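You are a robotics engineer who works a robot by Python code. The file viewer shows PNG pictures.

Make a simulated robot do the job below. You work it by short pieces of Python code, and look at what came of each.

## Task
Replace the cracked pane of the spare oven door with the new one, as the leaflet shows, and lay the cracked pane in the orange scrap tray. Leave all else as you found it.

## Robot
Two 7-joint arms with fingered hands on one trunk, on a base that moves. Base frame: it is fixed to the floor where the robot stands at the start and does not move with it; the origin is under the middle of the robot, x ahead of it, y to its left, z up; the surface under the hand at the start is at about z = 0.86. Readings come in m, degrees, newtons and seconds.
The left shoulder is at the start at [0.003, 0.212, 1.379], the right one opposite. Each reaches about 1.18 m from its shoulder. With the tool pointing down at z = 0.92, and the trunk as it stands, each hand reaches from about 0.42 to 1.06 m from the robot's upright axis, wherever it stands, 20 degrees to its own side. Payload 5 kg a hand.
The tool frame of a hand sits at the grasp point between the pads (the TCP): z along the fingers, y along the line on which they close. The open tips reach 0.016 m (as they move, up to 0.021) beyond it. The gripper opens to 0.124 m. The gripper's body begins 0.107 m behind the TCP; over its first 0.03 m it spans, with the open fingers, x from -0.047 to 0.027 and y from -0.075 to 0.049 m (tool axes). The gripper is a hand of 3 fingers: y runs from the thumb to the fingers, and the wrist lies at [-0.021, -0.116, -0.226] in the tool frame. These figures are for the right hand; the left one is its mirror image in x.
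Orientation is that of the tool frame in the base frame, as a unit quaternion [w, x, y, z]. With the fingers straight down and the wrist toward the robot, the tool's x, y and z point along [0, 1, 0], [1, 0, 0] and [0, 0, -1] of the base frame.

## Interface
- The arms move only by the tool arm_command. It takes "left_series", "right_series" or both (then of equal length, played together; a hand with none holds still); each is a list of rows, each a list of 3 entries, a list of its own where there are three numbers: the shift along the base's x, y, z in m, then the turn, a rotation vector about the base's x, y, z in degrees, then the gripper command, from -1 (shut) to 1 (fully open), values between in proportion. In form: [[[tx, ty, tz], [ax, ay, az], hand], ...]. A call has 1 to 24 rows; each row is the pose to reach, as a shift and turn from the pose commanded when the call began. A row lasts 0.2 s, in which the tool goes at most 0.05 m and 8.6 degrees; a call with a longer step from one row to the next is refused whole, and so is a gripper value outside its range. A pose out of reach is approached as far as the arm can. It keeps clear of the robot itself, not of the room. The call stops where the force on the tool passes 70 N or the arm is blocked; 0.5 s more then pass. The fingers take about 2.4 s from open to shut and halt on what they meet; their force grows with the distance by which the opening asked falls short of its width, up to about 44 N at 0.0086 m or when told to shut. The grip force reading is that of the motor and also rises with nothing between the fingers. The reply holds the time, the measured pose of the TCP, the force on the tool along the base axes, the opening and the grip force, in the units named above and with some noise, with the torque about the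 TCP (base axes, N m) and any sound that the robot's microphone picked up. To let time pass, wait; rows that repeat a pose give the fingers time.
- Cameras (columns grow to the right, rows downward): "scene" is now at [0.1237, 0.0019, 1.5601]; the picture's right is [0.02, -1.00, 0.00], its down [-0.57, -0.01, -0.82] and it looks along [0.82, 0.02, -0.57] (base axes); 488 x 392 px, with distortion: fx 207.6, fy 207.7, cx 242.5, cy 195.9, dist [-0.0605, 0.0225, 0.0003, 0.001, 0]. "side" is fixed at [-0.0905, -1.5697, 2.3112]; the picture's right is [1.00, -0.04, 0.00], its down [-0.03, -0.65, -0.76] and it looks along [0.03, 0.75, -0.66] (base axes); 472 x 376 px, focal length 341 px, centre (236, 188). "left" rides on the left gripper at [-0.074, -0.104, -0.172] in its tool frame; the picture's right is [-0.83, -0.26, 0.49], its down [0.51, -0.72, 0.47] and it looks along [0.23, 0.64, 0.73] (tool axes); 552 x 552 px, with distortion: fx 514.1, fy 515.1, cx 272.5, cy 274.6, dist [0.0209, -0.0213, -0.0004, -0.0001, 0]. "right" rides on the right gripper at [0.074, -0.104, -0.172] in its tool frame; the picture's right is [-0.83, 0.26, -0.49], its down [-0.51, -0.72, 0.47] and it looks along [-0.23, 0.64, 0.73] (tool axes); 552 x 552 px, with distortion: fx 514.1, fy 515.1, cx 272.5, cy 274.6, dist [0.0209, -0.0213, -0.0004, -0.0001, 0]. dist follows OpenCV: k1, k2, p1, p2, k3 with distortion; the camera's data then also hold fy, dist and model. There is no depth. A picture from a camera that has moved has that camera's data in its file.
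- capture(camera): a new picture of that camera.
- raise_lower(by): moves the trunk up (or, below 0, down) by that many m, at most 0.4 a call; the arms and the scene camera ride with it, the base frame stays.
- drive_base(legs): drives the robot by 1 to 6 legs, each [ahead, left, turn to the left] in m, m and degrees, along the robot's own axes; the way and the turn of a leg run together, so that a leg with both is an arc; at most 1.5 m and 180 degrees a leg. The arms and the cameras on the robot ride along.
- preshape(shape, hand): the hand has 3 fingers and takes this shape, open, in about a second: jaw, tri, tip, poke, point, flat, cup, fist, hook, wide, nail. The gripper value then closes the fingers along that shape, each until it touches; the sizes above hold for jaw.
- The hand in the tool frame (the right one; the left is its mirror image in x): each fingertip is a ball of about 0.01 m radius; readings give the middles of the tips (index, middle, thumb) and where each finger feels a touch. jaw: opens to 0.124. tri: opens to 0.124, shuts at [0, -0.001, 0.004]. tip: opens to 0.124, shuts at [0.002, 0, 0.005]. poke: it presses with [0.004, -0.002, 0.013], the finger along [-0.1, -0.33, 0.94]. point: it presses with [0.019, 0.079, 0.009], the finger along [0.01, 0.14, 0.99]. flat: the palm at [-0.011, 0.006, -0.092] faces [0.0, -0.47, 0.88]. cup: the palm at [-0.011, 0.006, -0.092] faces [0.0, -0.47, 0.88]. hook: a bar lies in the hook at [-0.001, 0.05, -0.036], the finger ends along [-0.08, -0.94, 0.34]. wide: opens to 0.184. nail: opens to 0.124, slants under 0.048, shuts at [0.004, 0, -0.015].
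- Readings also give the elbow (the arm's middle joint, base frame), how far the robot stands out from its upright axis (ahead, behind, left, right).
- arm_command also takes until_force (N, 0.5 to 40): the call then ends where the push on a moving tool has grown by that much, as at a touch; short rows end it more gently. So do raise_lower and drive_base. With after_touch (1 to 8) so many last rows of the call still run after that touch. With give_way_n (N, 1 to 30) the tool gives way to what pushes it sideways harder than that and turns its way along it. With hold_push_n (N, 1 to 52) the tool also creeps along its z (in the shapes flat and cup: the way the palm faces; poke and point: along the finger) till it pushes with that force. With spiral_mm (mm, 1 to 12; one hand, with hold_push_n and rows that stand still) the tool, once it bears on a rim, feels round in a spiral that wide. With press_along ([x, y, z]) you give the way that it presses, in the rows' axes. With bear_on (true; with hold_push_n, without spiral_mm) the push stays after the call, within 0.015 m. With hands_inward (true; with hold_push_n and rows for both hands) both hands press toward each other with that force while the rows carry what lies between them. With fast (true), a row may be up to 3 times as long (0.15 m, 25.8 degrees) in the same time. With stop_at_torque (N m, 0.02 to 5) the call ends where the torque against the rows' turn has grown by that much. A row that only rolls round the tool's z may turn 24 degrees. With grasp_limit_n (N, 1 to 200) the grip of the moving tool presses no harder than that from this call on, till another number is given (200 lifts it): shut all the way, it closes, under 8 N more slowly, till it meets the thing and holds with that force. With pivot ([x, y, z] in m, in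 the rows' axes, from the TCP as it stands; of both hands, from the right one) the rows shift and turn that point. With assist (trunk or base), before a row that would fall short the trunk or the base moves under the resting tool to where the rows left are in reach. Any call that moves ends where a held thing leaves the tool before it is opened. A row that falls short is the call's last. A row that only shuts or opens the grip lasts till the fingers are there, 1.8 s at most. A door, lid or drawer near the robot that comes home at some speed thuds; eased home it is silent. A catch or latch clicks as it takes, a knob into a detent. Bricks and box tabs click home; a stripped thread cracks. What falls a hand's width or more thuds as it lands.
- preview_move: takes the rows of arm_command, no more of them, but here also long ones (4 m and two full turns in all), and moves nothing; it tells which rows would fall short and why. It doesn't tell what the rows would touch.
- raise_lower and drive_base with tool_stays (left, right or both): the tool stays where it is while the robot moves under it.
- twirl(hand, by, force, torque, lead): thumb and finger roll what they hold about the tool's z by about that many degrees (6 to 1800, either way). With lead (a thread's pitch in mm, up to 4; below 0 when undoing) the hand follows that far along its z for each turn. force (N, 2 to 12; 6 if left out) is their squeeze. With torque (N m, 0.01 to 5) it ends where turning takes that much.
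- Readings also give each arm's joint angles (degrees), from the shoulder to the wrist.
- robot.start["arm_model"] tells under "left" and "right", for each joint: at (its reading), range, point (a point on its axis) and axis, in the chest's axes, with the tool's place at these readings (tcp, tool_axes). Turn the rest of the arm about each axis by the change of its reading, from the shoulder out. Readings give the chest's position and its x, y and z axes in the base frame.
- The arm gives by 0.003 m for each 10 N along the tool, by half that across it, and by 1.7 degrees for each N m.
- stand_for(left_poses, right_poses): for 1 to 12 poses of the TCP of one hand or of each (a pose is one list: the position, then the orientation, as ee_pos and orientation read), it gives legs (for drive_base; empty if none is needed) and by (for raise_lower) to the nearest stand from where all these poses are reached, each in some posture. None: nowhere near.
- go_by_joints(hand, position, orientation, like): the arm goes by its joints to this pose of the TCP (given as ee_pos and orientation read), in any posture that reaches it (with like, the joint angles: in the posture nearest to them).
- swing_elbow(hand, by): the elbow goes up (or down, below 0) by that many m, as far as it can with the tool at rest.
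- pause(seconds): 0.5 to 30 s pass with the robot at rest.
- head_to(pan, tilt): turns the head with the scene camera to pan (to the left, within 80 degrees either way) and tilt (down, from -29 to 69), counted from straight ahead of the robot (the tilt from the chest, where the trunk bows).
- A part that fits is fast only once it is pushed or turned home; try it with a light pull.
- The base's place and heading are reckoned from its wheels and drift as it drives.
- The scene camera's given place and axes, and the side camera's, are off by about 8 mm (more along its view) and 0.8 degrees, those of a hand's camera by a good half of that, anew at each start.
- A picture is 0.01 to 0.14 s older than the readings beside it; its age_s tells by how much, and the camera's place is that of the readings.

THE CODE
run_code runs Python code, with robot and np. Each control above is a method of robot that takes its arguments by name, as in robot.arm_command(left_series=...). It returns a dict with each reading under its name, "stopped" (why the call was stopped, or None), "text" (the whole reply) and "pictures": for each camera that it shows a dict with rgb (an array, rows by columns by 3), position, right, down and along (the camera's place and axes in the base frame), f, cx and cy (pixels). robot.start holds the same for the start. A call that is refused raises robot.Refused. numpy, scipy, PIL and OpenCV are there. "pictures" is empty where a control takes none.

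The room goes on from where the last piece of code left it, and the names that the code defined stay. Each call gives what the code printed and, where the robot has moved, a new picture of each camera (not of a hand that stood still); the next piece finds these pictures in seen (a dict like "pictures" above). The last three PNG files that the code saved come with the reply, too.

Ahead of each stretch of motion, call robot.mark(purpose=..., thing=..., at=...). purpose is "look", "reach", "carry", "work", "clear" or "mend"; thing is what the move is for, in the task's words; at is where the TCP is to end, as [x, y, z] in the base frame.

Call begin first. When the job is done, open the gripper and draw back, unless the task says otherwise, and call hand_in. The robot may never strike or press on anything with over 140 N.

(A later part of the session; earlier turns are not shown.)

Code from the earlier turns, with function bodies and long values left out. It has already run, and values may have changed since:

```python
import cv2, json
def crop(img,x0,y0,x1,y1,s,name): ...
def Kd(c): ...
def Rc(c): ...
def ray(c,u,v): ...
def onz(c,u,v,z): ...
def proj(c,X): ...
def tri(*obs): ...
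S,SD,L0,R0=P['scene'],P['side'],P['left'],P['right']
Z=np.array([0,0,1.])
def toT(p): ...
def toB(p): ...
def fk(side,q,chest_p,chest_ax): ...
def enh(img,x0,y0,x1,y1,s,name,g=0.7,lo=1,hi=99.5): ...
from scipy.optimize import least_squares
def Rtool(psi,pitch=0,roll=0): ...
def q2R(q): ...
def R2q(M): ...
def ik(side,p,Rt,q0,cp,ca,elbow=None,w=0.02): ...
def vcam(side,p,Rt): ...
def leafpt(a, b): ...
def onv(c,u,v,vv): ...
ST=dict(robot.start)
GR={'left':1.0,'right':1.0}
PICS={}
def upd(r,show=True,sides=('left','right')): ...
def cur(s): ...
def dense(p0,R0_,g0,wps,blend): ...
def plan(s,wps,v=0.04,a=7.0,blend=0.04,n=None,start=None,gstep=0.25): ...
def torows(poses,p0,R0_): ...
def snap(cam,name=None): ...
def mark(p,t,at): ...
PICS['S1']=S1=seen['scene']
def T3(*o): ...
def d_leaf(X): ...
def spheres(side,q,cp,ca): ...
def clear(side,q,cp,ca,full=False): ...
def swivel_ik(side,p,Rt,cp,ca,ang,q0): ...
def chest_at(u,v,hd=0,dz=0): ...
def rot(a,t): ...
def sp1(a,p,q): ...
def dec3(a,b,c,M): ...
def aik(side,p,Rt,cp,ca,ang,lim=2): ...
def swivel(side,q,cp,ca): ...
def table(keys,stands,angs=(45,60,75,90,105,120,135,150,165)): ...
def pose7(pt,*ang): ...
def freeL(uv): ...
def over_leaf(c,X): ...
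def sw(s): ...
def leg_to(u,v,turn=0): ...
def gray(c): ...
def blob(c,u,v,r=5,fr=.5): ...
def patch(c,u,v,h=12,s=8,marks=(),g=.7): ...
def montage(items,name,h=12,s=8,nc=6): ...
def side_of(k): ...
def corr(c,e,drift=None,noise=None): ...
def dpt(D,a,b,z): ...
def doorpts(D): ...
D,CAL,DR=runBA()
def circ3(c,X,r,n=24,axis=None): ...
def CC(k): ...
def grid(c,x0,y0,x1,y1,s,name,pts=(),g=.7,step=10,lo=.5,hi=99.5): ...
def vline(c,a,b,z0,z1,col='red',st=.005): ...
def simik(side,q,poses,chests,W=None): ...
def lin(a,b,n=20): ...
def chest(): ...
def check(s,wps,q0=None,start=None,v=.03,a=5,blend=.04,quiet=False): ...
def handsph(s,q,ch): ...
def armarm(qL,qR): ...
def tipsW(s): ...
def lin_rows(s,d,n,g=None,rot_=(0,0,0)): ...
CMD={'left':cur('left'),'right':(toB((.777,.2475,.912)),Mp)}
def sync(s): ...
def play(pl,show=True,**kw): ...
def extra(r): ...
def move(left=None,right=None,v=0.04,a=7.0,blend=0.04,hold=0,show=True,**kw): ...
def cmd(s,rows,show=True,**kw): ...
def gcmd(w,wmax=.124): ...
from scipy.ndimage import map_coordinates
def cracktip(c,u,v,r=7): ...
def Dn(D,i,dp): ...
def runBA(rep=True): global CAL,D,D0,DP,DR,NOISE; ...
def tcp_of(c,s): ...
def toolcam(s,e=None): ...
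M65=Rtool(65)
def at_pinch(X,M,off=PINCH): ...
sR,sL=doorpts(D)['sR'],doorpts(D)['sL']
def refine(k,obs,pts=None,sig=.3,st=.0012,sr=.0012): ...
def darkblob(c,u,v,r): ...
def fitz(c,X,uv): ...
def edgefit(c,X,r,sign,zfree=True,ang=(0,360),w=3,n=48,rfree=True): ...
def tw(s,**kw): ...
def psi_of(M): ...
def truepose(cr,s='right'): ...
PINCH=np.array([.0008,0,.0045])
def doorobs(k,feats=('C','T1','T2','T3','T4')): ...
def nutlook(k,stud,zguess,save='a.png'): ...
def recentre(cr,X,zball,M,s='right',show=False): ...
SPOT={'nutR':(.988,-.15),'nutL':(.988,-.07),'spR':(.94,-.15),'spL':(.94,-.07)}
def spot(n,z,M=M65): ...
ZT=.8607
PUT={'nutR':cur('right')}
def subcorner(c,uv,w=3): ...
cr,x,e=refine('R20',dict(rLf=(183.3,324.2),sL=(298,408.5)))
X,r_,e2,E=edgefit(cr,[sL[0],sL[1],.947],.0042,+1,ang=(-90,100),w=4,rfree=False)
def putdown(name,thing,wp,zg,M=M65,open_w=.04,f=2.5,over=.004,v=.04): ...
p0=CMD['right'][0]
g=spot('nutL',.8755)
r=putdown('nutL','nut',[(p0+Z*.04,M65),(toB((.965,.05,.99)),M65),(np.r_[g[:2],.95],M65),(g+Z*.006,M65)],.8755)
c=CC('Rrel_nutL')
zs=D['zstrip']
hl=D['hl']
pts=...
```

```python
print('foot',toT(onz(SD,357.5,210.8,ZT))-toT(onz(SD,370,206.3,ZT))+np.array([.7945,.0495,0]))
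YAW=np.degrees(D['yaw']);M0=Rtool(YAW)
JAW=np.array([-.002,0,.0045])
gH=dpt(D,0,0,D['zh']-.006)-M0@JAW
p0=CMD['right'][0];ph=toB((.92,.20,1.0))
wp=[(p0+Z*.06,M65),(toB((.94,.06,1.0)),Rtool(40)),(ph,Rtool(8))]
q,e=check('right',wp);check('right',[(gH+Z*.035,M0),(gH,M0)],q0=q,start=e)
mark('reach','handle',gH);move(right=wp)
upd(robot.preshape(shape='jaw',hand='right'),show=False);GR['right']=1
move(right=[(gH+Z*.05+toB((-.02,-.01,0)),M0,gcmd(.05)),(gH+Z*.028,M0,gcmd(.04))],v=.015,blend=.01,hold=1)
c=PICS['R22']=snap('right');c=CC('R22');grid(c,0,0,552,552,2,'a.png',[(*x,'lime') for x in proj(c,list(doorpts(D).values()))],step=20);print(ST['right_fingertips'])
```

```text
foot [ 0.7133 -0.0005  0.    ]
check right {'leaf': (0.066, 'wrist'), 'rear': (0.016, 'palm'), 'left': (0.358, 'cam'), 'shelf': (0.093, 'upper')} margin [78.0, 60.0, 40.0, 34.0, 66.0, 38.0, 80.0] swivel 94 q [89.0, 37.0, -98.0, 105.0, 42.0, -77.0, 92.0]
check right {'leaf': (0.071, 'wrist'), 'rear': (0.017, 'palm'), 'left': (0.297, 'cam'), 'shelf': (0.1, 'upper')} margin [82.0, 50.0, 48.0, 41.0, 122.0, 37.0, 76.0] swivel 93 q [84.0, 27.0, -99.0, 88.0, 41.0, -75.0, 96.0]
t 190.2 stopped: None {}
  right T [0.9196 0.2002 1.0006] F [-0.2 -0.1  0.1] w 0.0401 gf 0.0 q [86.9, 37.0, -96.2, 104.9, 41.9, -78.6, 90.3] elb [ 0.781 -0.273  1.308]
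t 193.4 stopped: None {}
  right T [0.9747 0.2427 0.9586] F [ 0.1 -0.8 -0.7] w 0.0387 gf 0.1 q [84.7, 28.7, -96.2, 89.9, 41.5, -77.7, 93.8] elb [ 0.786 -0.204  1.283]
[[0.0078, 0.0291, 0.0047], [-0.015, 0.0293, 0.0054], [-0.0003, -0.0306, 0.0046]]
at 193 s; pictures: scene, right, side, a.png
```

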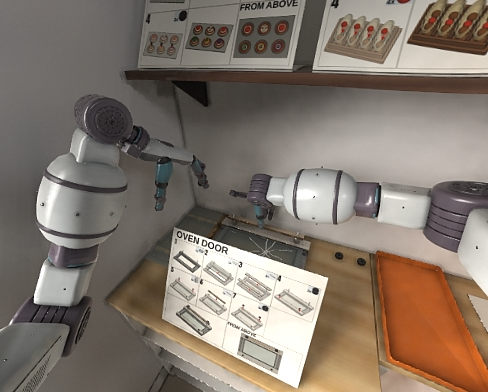

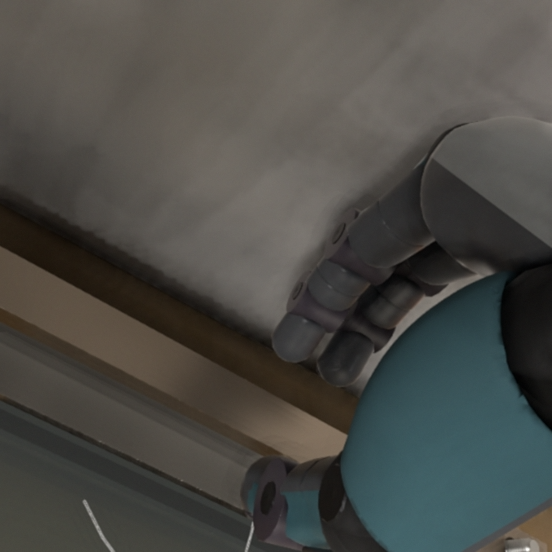

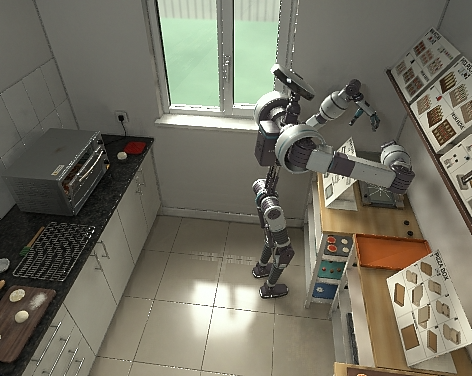

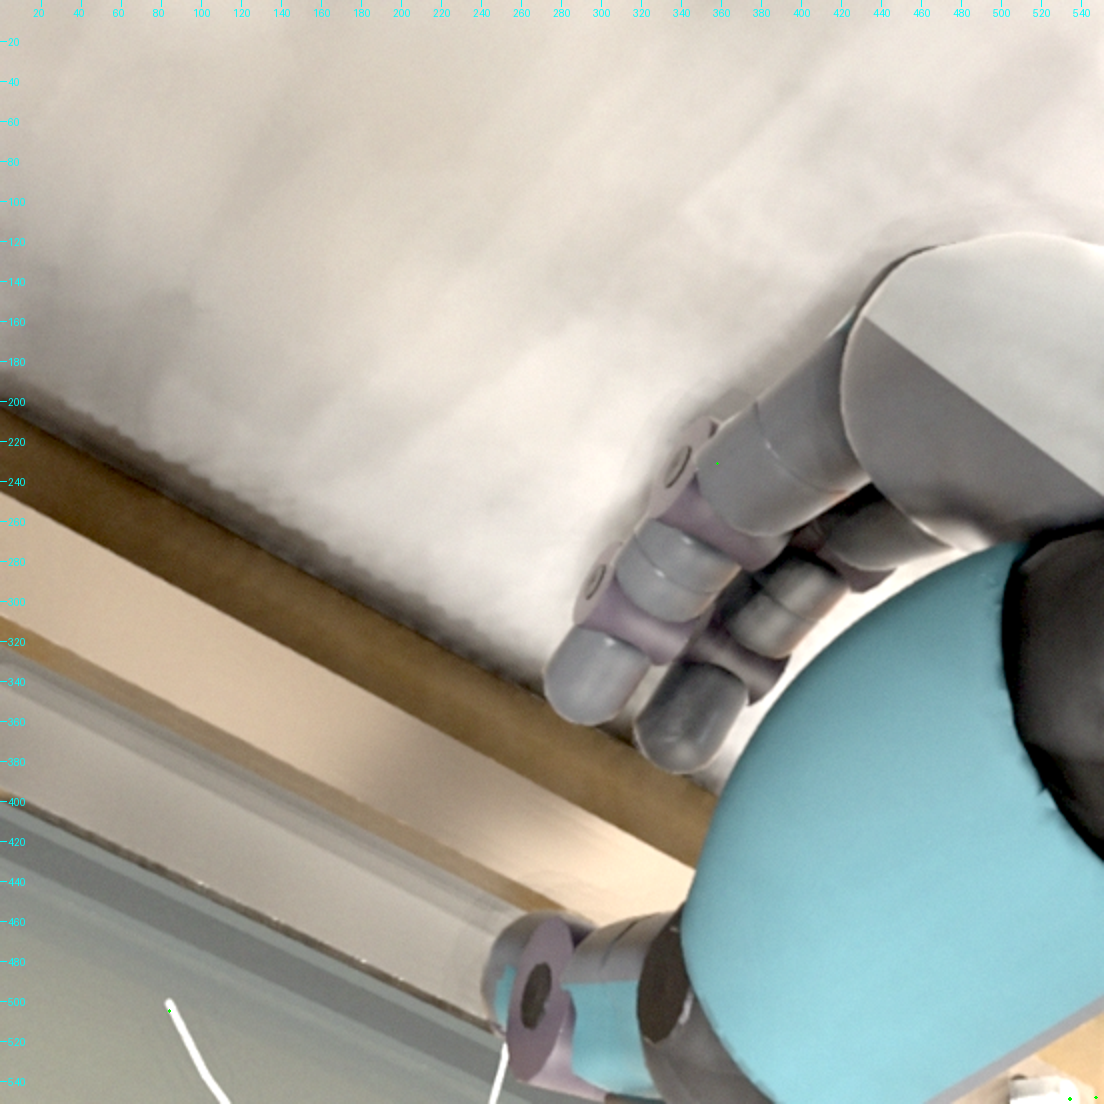

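```python
def toD(X):
    x=toT(X)-np.array([D['u'],D['v'],0]);c,s=np.cos(D['yaw']),np.sin(D['yaw']);return np.array([c*x[0]+s*x[1],-s*x[0]+c*x[1],x[2]])
def edgeline(c,A,B,sign,w=6,n=25,skip=None):
    "edge points near the projected 3D segment A-B; sign: +1 brighter to the left of A->B in the picture, 0 any"
    g=cv2.GaussianBlur(gray(c),(0,0),.7);E=[]
    for t in np.linspace(0,1,n):
        a=proj(c,A+(B-A)*t)[0];b=proj(c,A+(B-A)*(t+.01))[0];d=(b-a)/np.linalg.norm(b-a);nn=np.array([d[1],-d[0]])
        if not(2<a[0]<549 and 2<a[1]<549): continue
        o=np.arange(-w,w+.01,.1);pr=np.mean([map_coordinates(g,[a[1]+nn[1]*o+d[1]*k,a[0]+nn[0]*o+d[0]*k],order=3,mode='nearest',prefilter=False) for k in(-2,-1,0,1,2)],0)
        dd=np.gradient(pr);dd=dd*sign if sign else np.abs(dd);E.append(a+nn*o[dd.argmax()])
    return np.array(E)
def linefit(c,E,z):
    W=np.array([toD(onz(c,*e,z)) for e in E]);s=least_squares(lambda x:(W[:,0]-x[0]-x[1]*W[:,1])*1000,[W[:,0].mean(),0],loss='soft_l1',f_scale=.1,x_scale=.001)
    return round(s.x[0],4),round(np.degrees(-s.x[1]),2),round(float(np.median(np.abs(s.fun))),2)
c=CC('R22');al=[]
for nm,a,z in(('handle back',.011,D['zh']),('handle front',-.011,D['zh']),('strip front',D['ub']-.045,D['zstrip'])):
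    E=edgeline(c,dpt(D,a,.025,z),dpt(D,a,.125,z),0,w=7);print(nm,a,linefit(c,E,z));al+=[tuple(e) for e in E]
print('T2',toD(onz(c,*cracktip(c,84,499),D['zp'])),D['T2u'],D['T2v'],'tcp',toD(tcp_of(PICS['R22'],'right')[0]),toD(CMD['right'][0]),toT(tcp_of(PICS['R22'],'right')[1][:,2]))
grid(c,0,200,360,552,3,'a.png',al);grid(c,472,492,552,552,10,'b.png',[(*x,'lime') for x in proj(c,list(doorpts(D).values()))])
l=PICS['L22']=snap('left');grid(CC('L22'),240,100,552,400,3,'c.png',[(*x,'lime') for x in proj(CC('L22'),list(doorpts(D).values()))]+[(*x,'yellow') for t in tipsW('right') for x in circ3(CC('L22'),t,.0095,12)])
```

```text
handle back 0.011 (np.float64(0.013), np.float64(-0.25), 0.01)
handle front -0.011 (np.float64(-0.0092), np.float64(-0.36), 0.06)
strip front -0.02613199579262547 (np.float64(-0.0247), np.float64(-0.21), 0.04)
T2 [-0.0455  0.0501  0.8847] -0.04729147239819177 0.04870576007627256 tcp [-0.0003  0.0013  0.9589] [-0.      0.002   0.9577] [-0.0017  0.0032 -1.    ]
at 193 s; pictures: a.png, b.png, c.png
```

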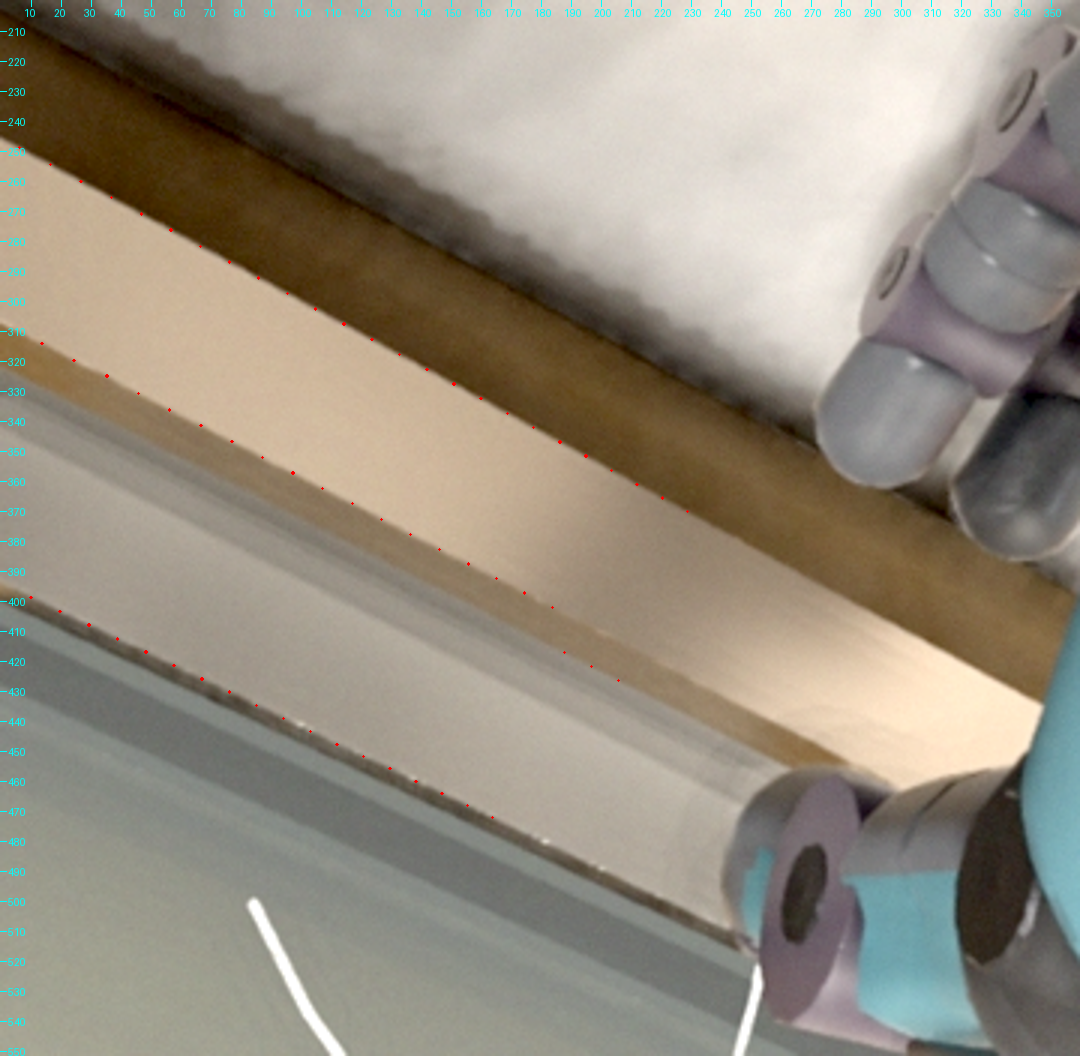

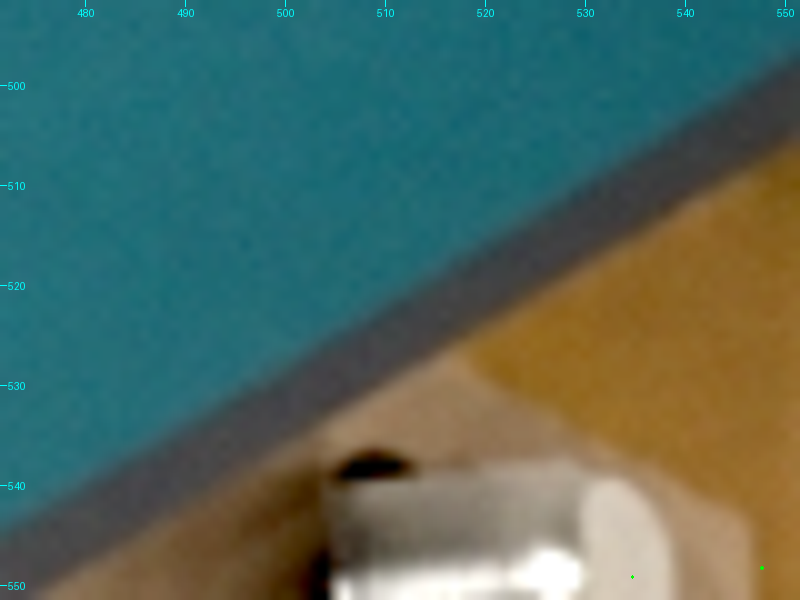

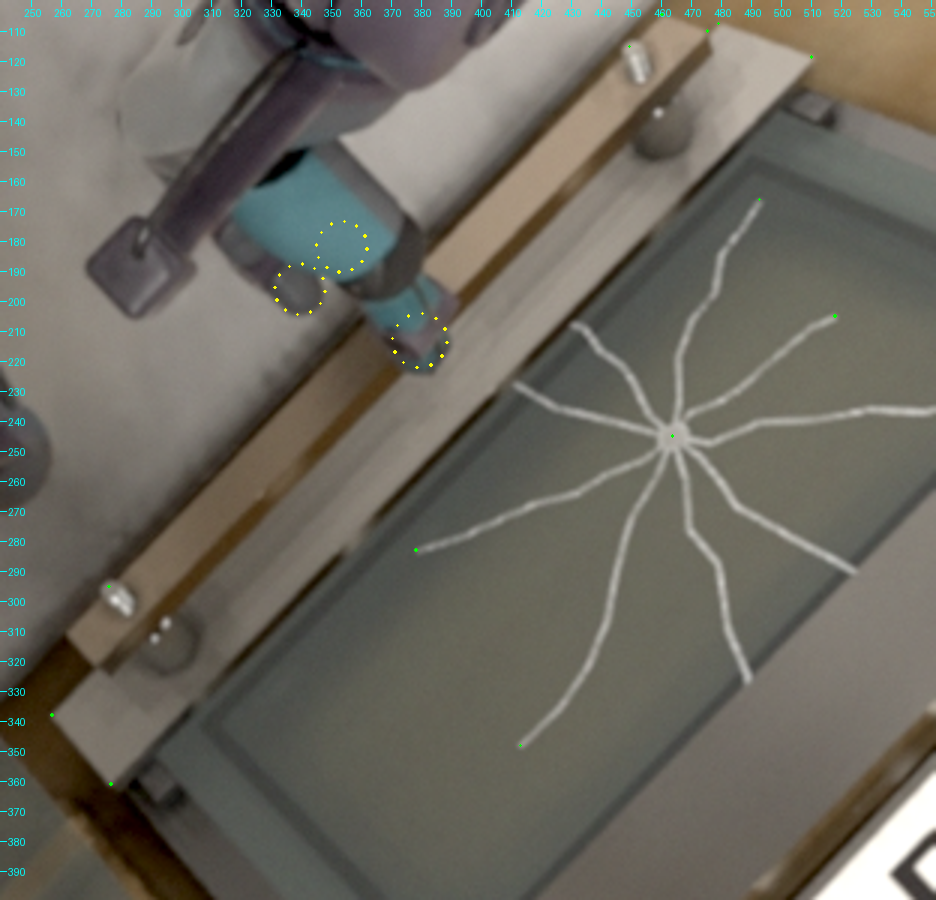

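```python
g=CMD['right'][0]+toB((.002,0,-.028));mark('reach','handle',g)
move(right=[(g,M0,gcmd(.036))],v=.012,show=False)
r=cmd('right',[[[0,0,0],[0,0,0],-1]]*4,grasp_limit_n=20);print(r['right_fingertips'])
PICS['R23']=snap('right');PICS['L23']=snap('left');TAKE={'handle':CMD['right']}
mark('carry','handle',g+Z*.035)
r=cmd('right',lin_rows('right',Z*.032,8),until_force=10)
PICS['R24']=snap('right');l=PICS['L24']=snap('left');grid(l,240,70,552,370,3,'c.png')
```

```text
t 196.3 stopped: None {}
  right T [0.9796 0.2417 0.9311] F [-0.1 -0.1 -0.3] w 0.0186 gf 20.2 q [83.2, 28.0, -97.4, 87.8, 40.2, -75.5, 94.4] elb [ 0.785 -0.197  1.27 ]
  extra {'left_mean force': [-0.01, 0.18, 0.02], 'right_mean force': [0.09, 0.1, 0.14], 'right_touch': [[0.0093, 0.0094, 0.0037], [-0.0157, 0.0097, 0.0044], [-0.0001, -0.0118, 0.0036]]}
[[0.0089, 0.0169, 0.0044], [-0.0163, 0.0161, 0.0045], [-0.0009, -0.02, 0.0029]]
t 198.3 stopped: None {}
  right T [0.9806 0.2425 0.961 ] F [-1.6  0.  -0.9] w 0.019 gf 20.1 q [84.7, 28.8, -95.9, 89.6, 41.5, -77.6, 93.3] elb [ 0.787 -0.205  1.281]
  extra {'right_touch': [[0.0086, 0.0098, 0.0043], [-0.0158, 0.0098, 0.0037], [0.0, -0.0114, 0.0033]]}
at 198 s; pictures: scene, right, side, c.png
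```

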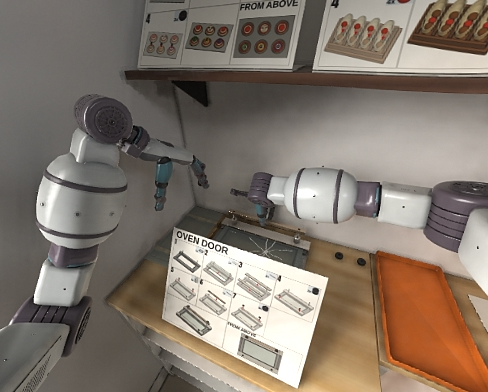

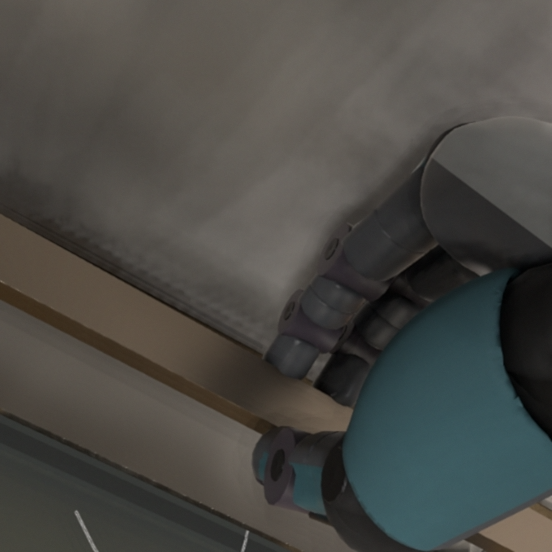

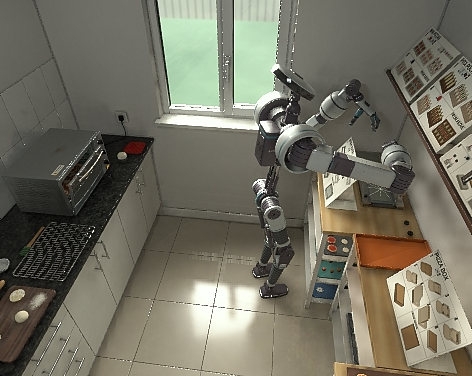

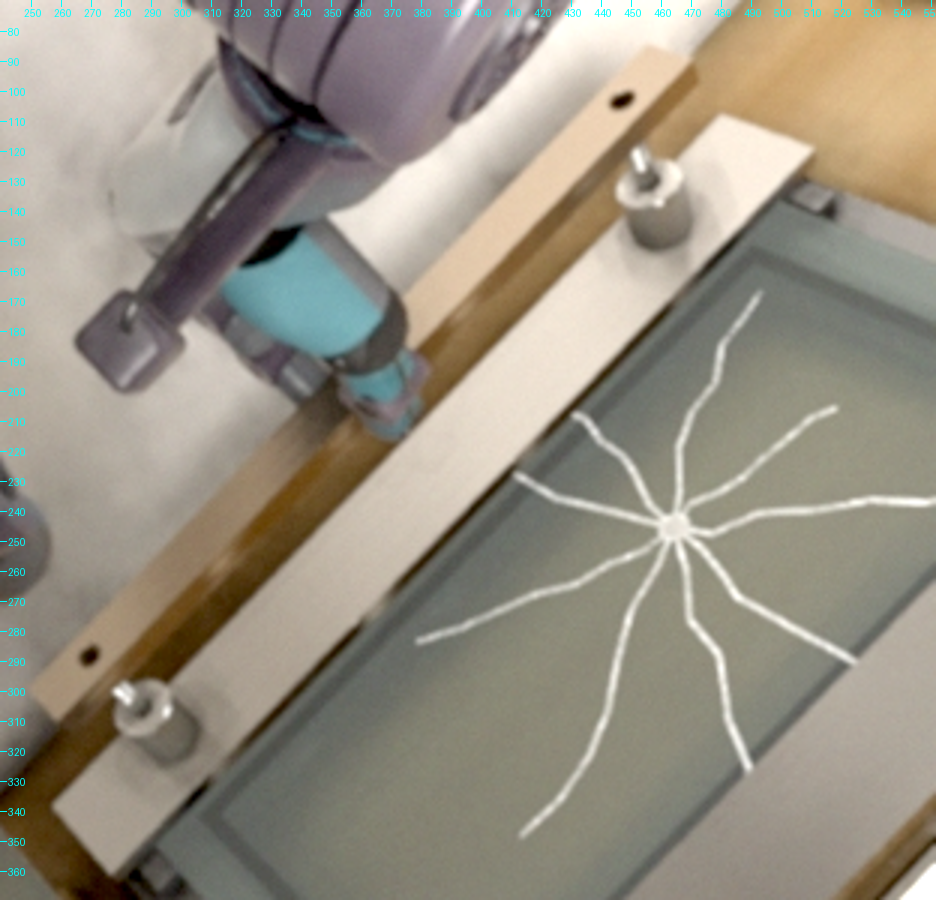

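```python
def heldcheck(s,wps,half,blend=.035,start=None):
    pl=plan(s,wps,.02,3,blend,start=start or CMD[s]);X=np.array([toT(p+M@np.array([sx*half[0]-.002,sy*half[1],.0045])) for p,M,_ in pl for sx in(-1,-.5,0,.5,1) for sy in(-1,1)])
    print('held: max u %.3f max v %.3f leaf %.3f'%(X[:,0].max(),X[:,1].max(),d_leaf(X).min()))
M90=Rtool(90);p0=CMD['right'][0]
gP=toB((.884,0.0,ZT+.006))-M90@JAW
wp=[(p0+Z*.03+toB((-.012,-.01,0)),M0),(toB((.90,.10,1.0)),Rtool(45)),(np.r_[gP[:2],.96],M90),(gP+Z*.012,M90)]
heldcheck('right',wp,(.165,.011))
r=putdown('handle','handle',wp,gP[2]+.003,M90,open_w=.036,over=.006,v=.035)
l=snap('left');grid(l,400,0,552,150,6,'c.png')
```

```text
held: max u 1.052 max v 0.405 leaf 0.119
check right {'leaf': (0.074, 'cam'), 'rear': (0.019, 'palm'), 'left': (0.303, 'cam'), 'shelf': (0.101, 'upper')} margin [77.0, 52.0, 39.0, 31.0, 58.0, 35.0, 78.0] swivel 105 q [84.0, 61.0, -107.0, 100.0, 106.0, -33.0, -45.0]
t 202.4 stopped: None {}
  right T [ 0.8829 -0.0043  0.884 ] F [ 0.4 -0.7 -1.6] w 0.019 gf 20.0 q [83.4, 61.3, -105.9, 99.8, 106.2, -33.6, -45.3] elb [ 0.702 -0.459  1.307]
  extra {'right_touch': [[0.0088, 0.0104, 0.0031], [-0.0157, 0.0093, 0.0037], [0.0005, -0.0114, 0.0031]]}
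t 204.0 stopped: stopped in row 6 (right hand): the force on the tool changed by as much as was asked; the commanded pose now lies on the row's line, as far along as the tool got {}
  right T [ 0.8823 -0.0015  0.8762] F [-0.3 -0.2  0.3] w 0.019 gf 20.2 q [82.7, 60.7, -105.8, 99.3, 105.8, -33.2, -45.2] elb [ 0.702 -0.456  1.306]
  extra {'right_touch': [[0.009, 0.01, 0.0052], [-0.0163, 0.0105, 0.0039], [-0.0001, -0.013, 0.0038]]}
at 206 s; pictures: scene, right, side, c.png
```

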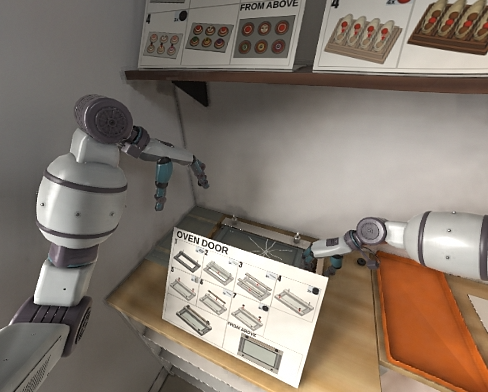

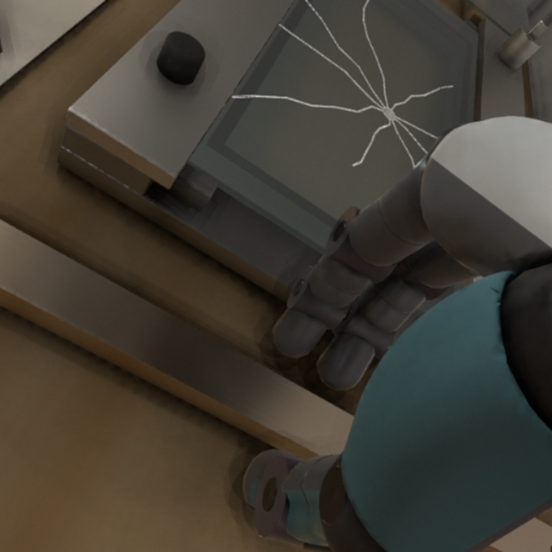

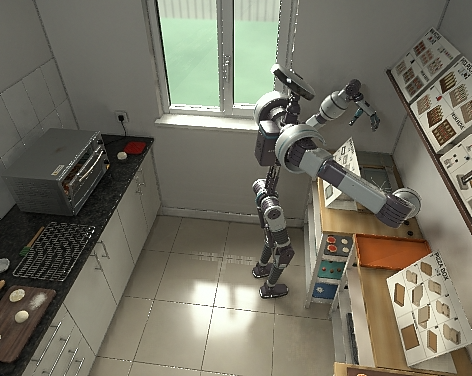

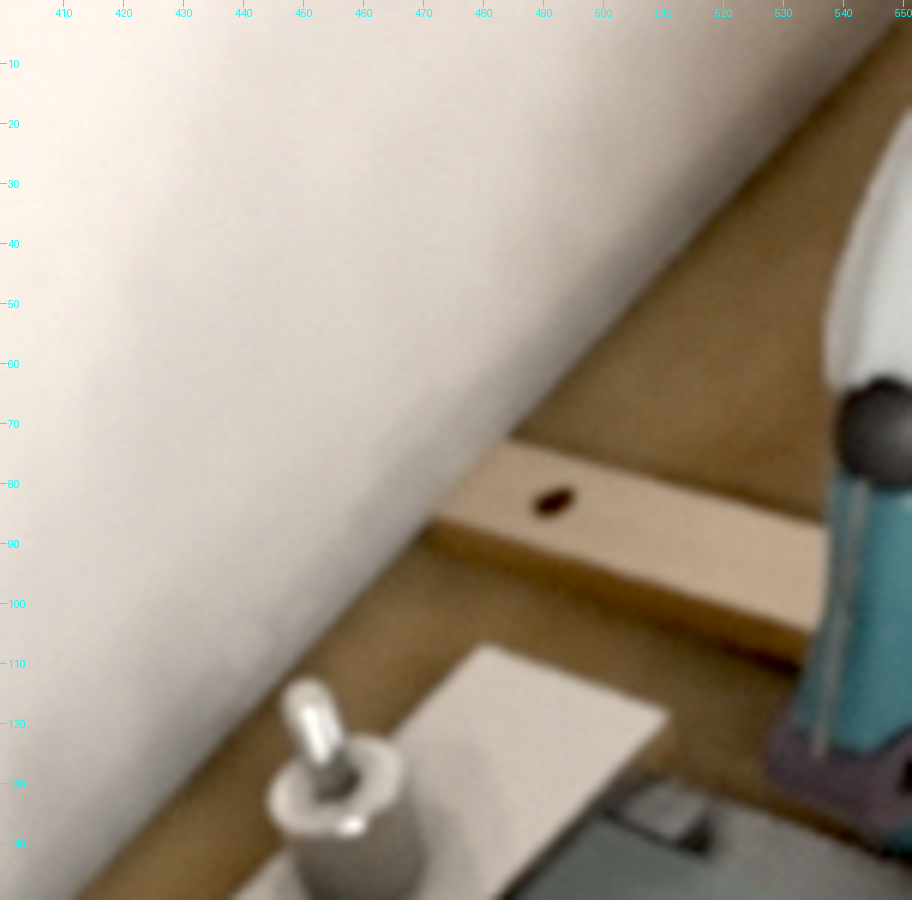

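```python
JAWC=np.array([-.004,.001,.0045]);ZSP=D['zh']-.012
p0=CMD['right'][0];g=np.array([sR[0],sR[1],ZSP-.009])-M65@JAWC
wp=[(p0+Z*.06,M90),(toB((.93,.05,.985)),Rtool(75),gcmd(.04)),(g+Z*.055,M65),(g+Z*.022,M65)]
check('right',wp);mark('reach','spacer',g);move(right=wp,blend=.03,hold=1)
k='R25';PICS[k]=snap('right');o=doorobs(k);cr,x,e=refine(k,o);print(list(o),x,e);pt,Mt=truepose(cr);print(toT(pt-CMD['right'][0]))
grid(cr,180,300,380,500,5,'a.png',circ3(cr,np.r_[sR[:2],ZSP],.011,axis=Z)+circ3(cr,sR,.003,axis=Z))
```

```text
check right {'leaf': (0.129, 'cam'), 'rear': (0.025, 'wrist'), 'left': (0.485, 'palm'), 'shelf': (0.081, 'upper')} margin [76.0, 73.0, 38.0, 41.0, 58.0, 78.0, 128.0] swivel 105 q [92.0, 50.0, -109.0, 94.0, 81.0, -30.0, 5.0]
t 208.2 stopped: None {}
  right T [0.9726 0.103  0.936 ] F [ 0.8 -0.4 -0.4] w 0.0381 gf 0.0 q [91.2, 49.8, -108.8, 93.8, 81.0, -30.1, 4.8] elb [ 0.754 -0.376  1.336]
['C', 'T2', 'T4'] [ 0.0004  0.0005 -0.0011  0.0004 -0.0002 -0.0003] 0.24707523703476397
[ 0.0014  0.001  -0.0023]
at 208 s; pictures: scene, right, side, a.png
```

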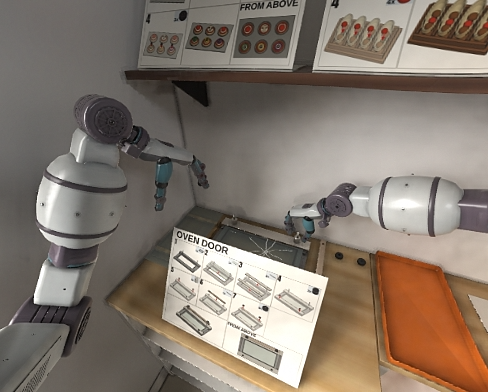

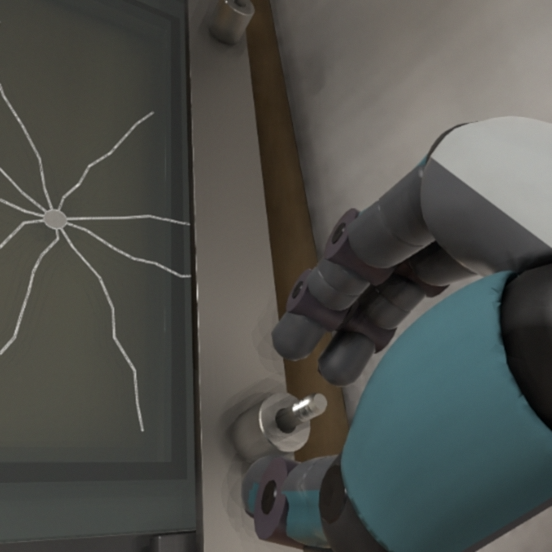

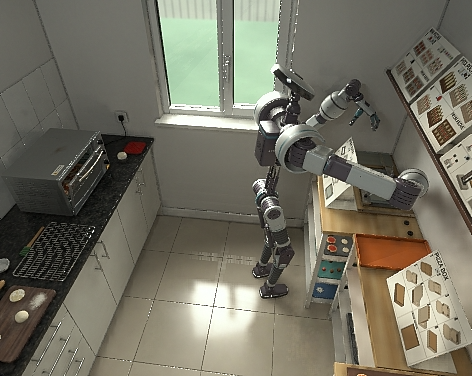

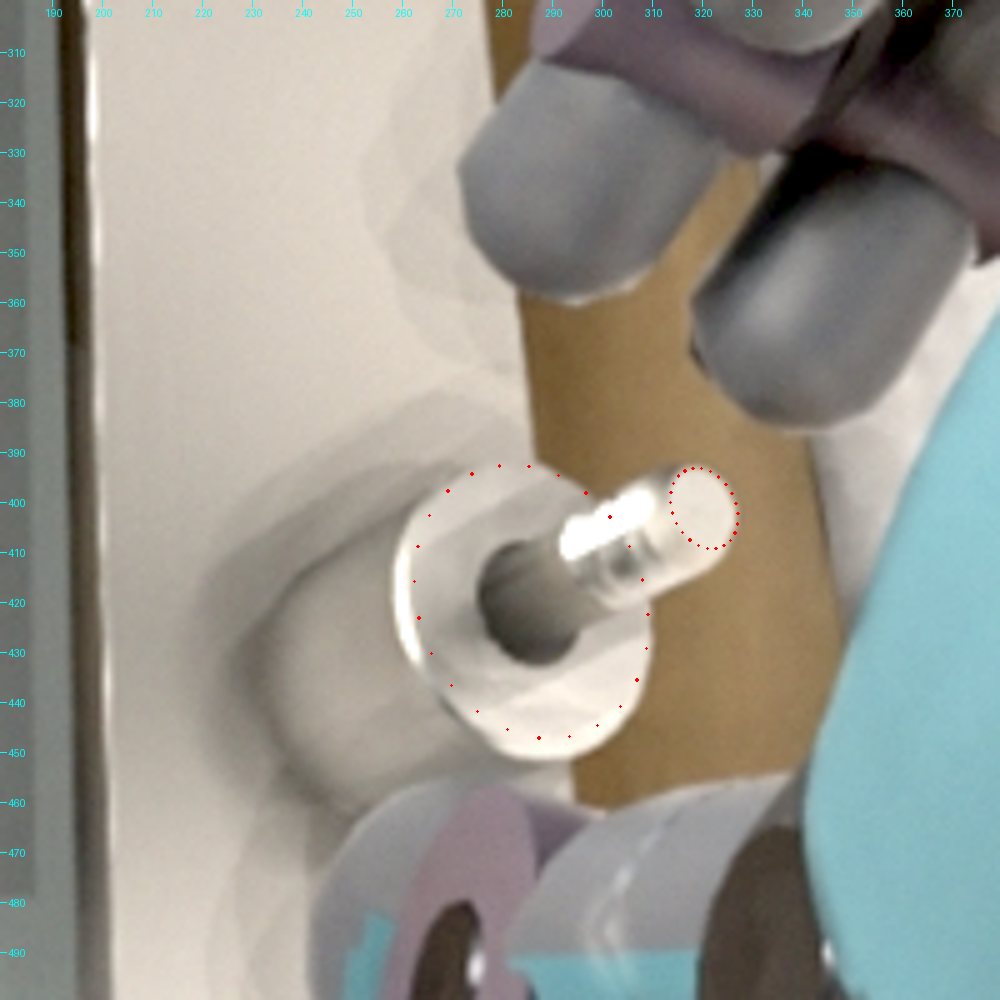

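```python
X,r_,e2,E=edgefit(cr,[sR[0],sR[1],ZSP-.001],.012,-1,ang=(-160,30),w=4);print(r_,e2,fitz(cr,sR,proj(cr,X)[0]))
ZSP=.918
CMD['right']=(pt,M65);g=np.array([sR[0],sR[1],ZSP-.008])-M65@JAWC
mark('reach','spacer',g);move(right=[(g,M65,gcmd(.036))],v=.012,show=False)
r=cmd('right',[[[0,0,0],[0,0,0],-1]]*4,grasp_limit_n=12);print(r['right_fingertips']);PICS['R26']=snap('right')
mark('carry','spacer',g+Z*.06)
r=cmd('right',lin_rows('right',Z*.056,9),until_force=8);PICS['R27']=snap('right')
montage([(k,PICS[k],305,405) for k in('R26','R27')],'a.png',h=70,s=4,nc=2)
```

```text
0.01201954874385537 0.17583801267205024 (np.float64(0.9180390019972693), array([-0.2187, -0.4144]))
t 211.2 stopped: None {}
  right T [0.9671 0.105  0.9149] F [-3.2  3.5 -0.8] w 0.0113 gf 11.9 q [89.5, 49.4, -108.8, 93.4, 79.1, -28.7, 5.9] elb [ 0.753 -0.368  1.323]
  extra {'left_mean force': [-0.07, -0.03, 0.05], 'right_mean force': [-0.18, 1.63, -0.1], 'right_touch': [[0.0026, 0.0031, 0.0048], [-0.0126, 0.013, 0.0049], [-0.0032, -0.0076, 0.0024]]}
[[0.0082, 0.0063, 0.0043], [-0.0159, 0.0192, 0.0051], [0.0015, -0.0143, 0.0033]]
t 213.9 stopped: None {}
  right T [0.9686 0.1049 0.9726] F [ 0.7 -0.1  0.2] w 0.0101 gf 8.2 q [93.8, 51.2, -107.8, 96.5, 81.6, -33.0, 5.7] elb [ 0.752 -0.381  1.351]
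  extra {'right_touch': [[0.0015, 0.003, 0.0027], [-0.0122, 0.0142, 0.0048], [-0.0033, -0.0059, 0.0023]]}
at 214 s; pictures: scene, right, side, a.png
```

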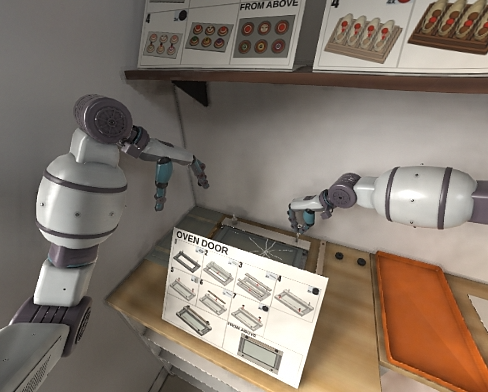

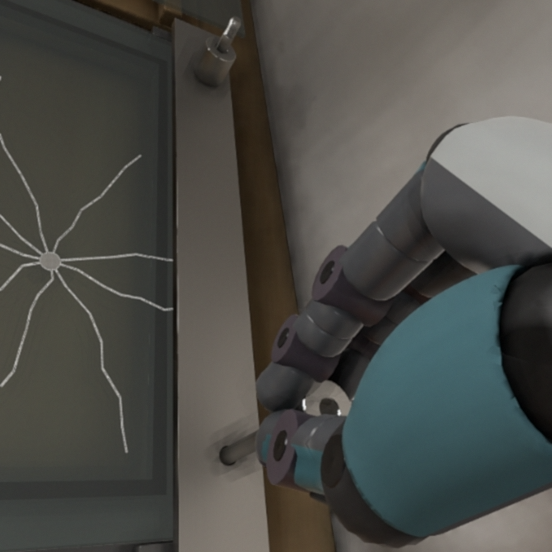

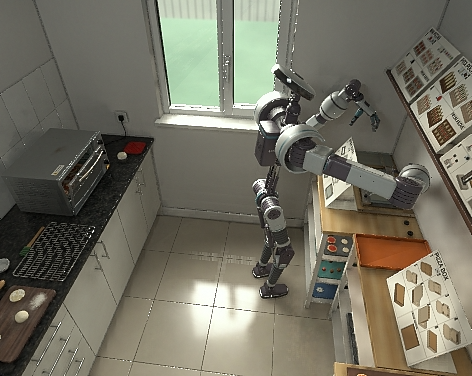

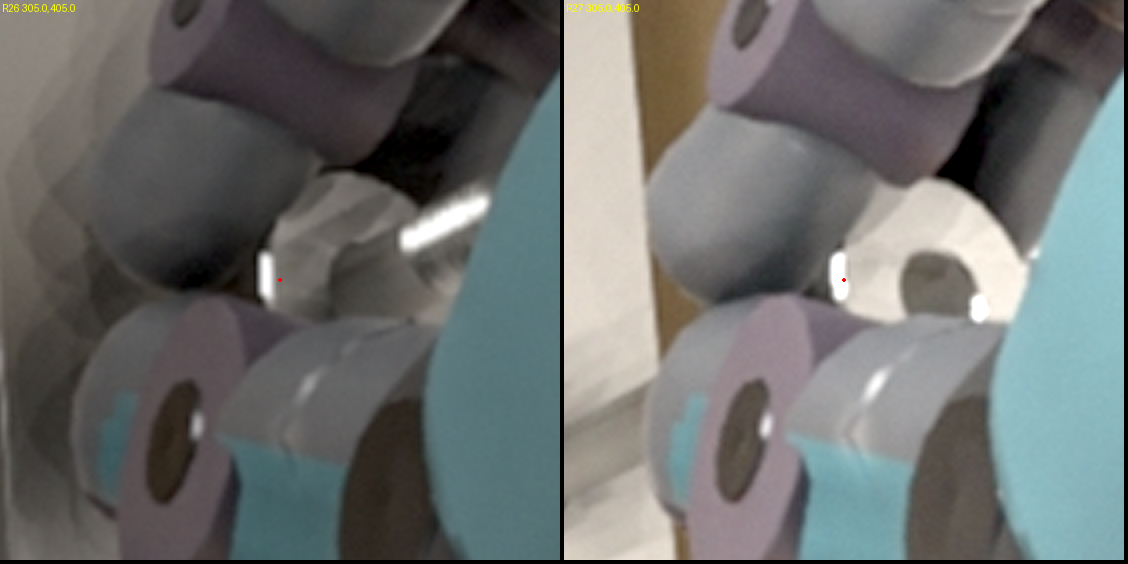

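```python
k='R27';o=doorobs(k);cr,x,e=refine(k,o);pt,Mt=truepose(cr);print(toT(pt),toT(CMD['right'][0]));CMD['right']=(pt,M65)
off=np.array([-.0105,.002,0]);SPOT.update(spR=(.938,-.15),spL=(.938,-.075))
g=toB((*SPOT['spR'],.883))-M65@off
r=putdown('spR','spacer',[(pt+Z*.008+toB((-.005,-.03,0)),M65),(np.r_[g[:2],.95],M65),(g+Z*.007,M65)],.883,open_w=.04,v=.03,f=2)
montage([(k,PICS[k],305,405) for k in('Rput_spR','Rrel_spR')],'a.png',h=70,s=4,nc=2)
```

```text
[0.9686 0.1052 0.9715] [0.9709 0.1035 0.9705]
check right {'leaf': (0.144, 'cam'), 'rear': (0.031, 'wrist'), 'left': (0.497, 'palm'), 'shelf': (0.082, 'upper')} margin [76.0, 71.0, 36.0, 39.0, 65.0, 82.0, 144.0] swivel 110 q [87.0, 74.0, -111.0, 101.0, 99.0, -25.0, -28.0]
t 216.7 stopped: None {}
  right T [ 0.9286 -0.148   0.8917] F [-0.1 -0.7 -0.8] w 0.0103 gf 8.5 q [86.1, 74.3, -110.3, 100.7, 99.8, -25.5, -28.6] elb [ 0.634 -0.539  1.339]
  extra {'right_touch': [[0.0016, 0.0026, 0.0025], [-0.0127, 0.0146, 0.0048], [-0.0028, -0.006, 0.0026]]}
t 218.4 stopped: stopped in row 5 (right hand): the force on the tool changed by as much as was asked; the commanded pose now lies on the row's line, as far along as the tool got {}
  right T [ 0.9274 -0.1497  0.8835] F [ 0.3  0.2 -0.5] w 0.0096 gf 9.3 q [85.0, 74.1, -110.1, 100.3, 99.8, -24.7, -29.1] elb [ 0.634 -0.537  1.336]
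  extra {'right_touch': [[0.0023, 0.0027, 0.0026], [-0.0116, 0.0138, 0.0053], [-0.0032, -0.0065, 0.0028]]}
at 221 s; pictures: scene, right, side, a.png
```

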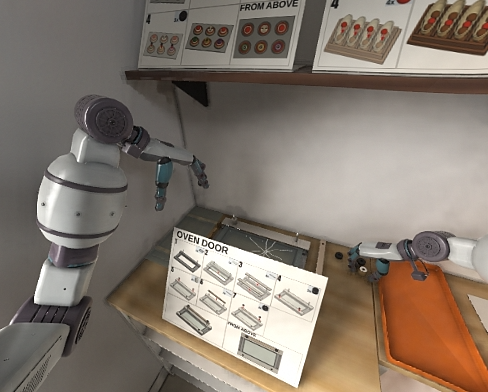

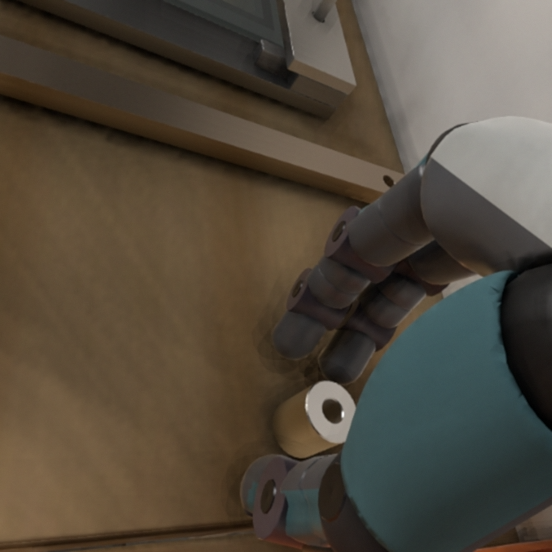

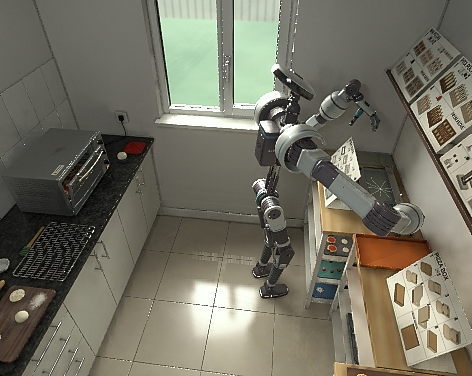

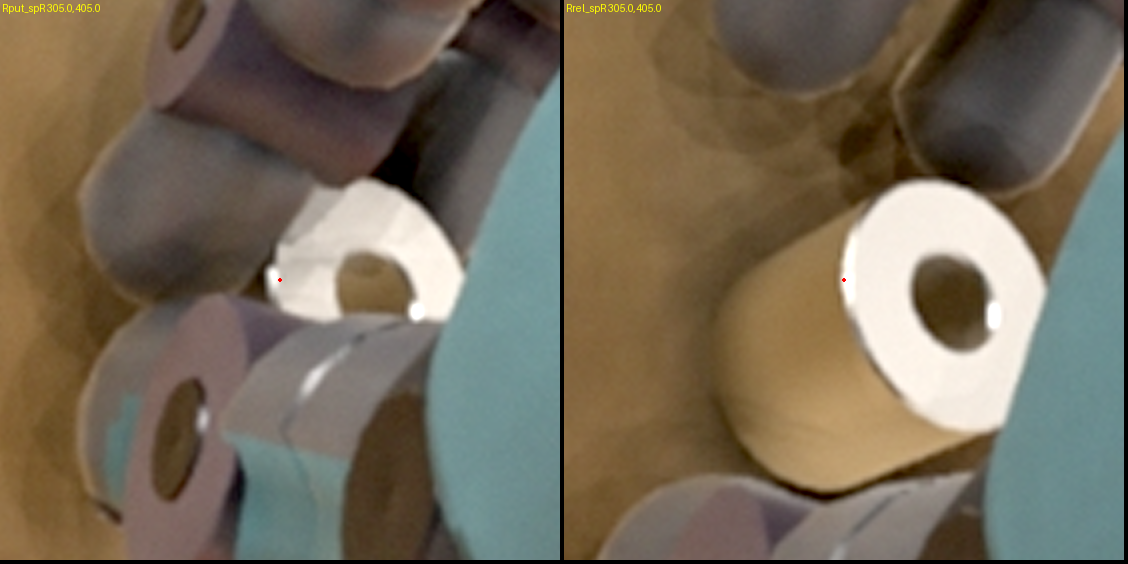

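```python
p0=CMD['right'][0];g=at_pinch([sL[0],sL[1],ZSP-.008],M65,PINCH)
wp=[(p0+Z*.06,M65),(toB((.95,.0,.995)),M65),(np.r_[g[:2],.995]+toB((-.008,-.02,0)),M65)]
check('right',wp);mark('reach','spacer',g);move(right=wp,show=False)
upd(robot.preshape(shape='tip',hand='right'),show=False);GR['right']=1
move(right=[(g+Z*.06,M65,gcmd(.05)),(g+Z*.022,M65,gcmd(.038))],v=.015,blend=.01,hold=1)
k='R28';PICS[k]=snap('right');c=CC(k);grid(c,130,260,380,500,4,'a.png',circ3(c,np.r_[sL[:2],ZSP],.012,axis=Z)+circ3(c,sL,.003,axis=Z)+[(*x,'lime') for x in proj(c,list(doorpts(D).values()))])
```

```text
check right {'leaf': (0.141, 'cam'), 'rear': (0.023, 'wrist'), 'left': (0.226, 'palm'), 'shelf': (0.063, 'upper')} margin [75.0, 46.0, 37.0, 39.0, 65.0, 77.0, 144.0] swivel 101 q [93.0, 23.0, -104.0, 75.0, 81.0, -38.0, 15.0]
t 229.1 stopped: None {}
  right T [0.9816 0.3825 0.9339] F [ 0.1 -0.1 -0.4] w 0.038 gf 0.0 q [88.0, 18.6, -103.6, 67.3, 80.9, -35.2, 12.1] elb [ 0.79  -0.118  1.298]
at 229 s; pictures: scene, right, side, a.png
```

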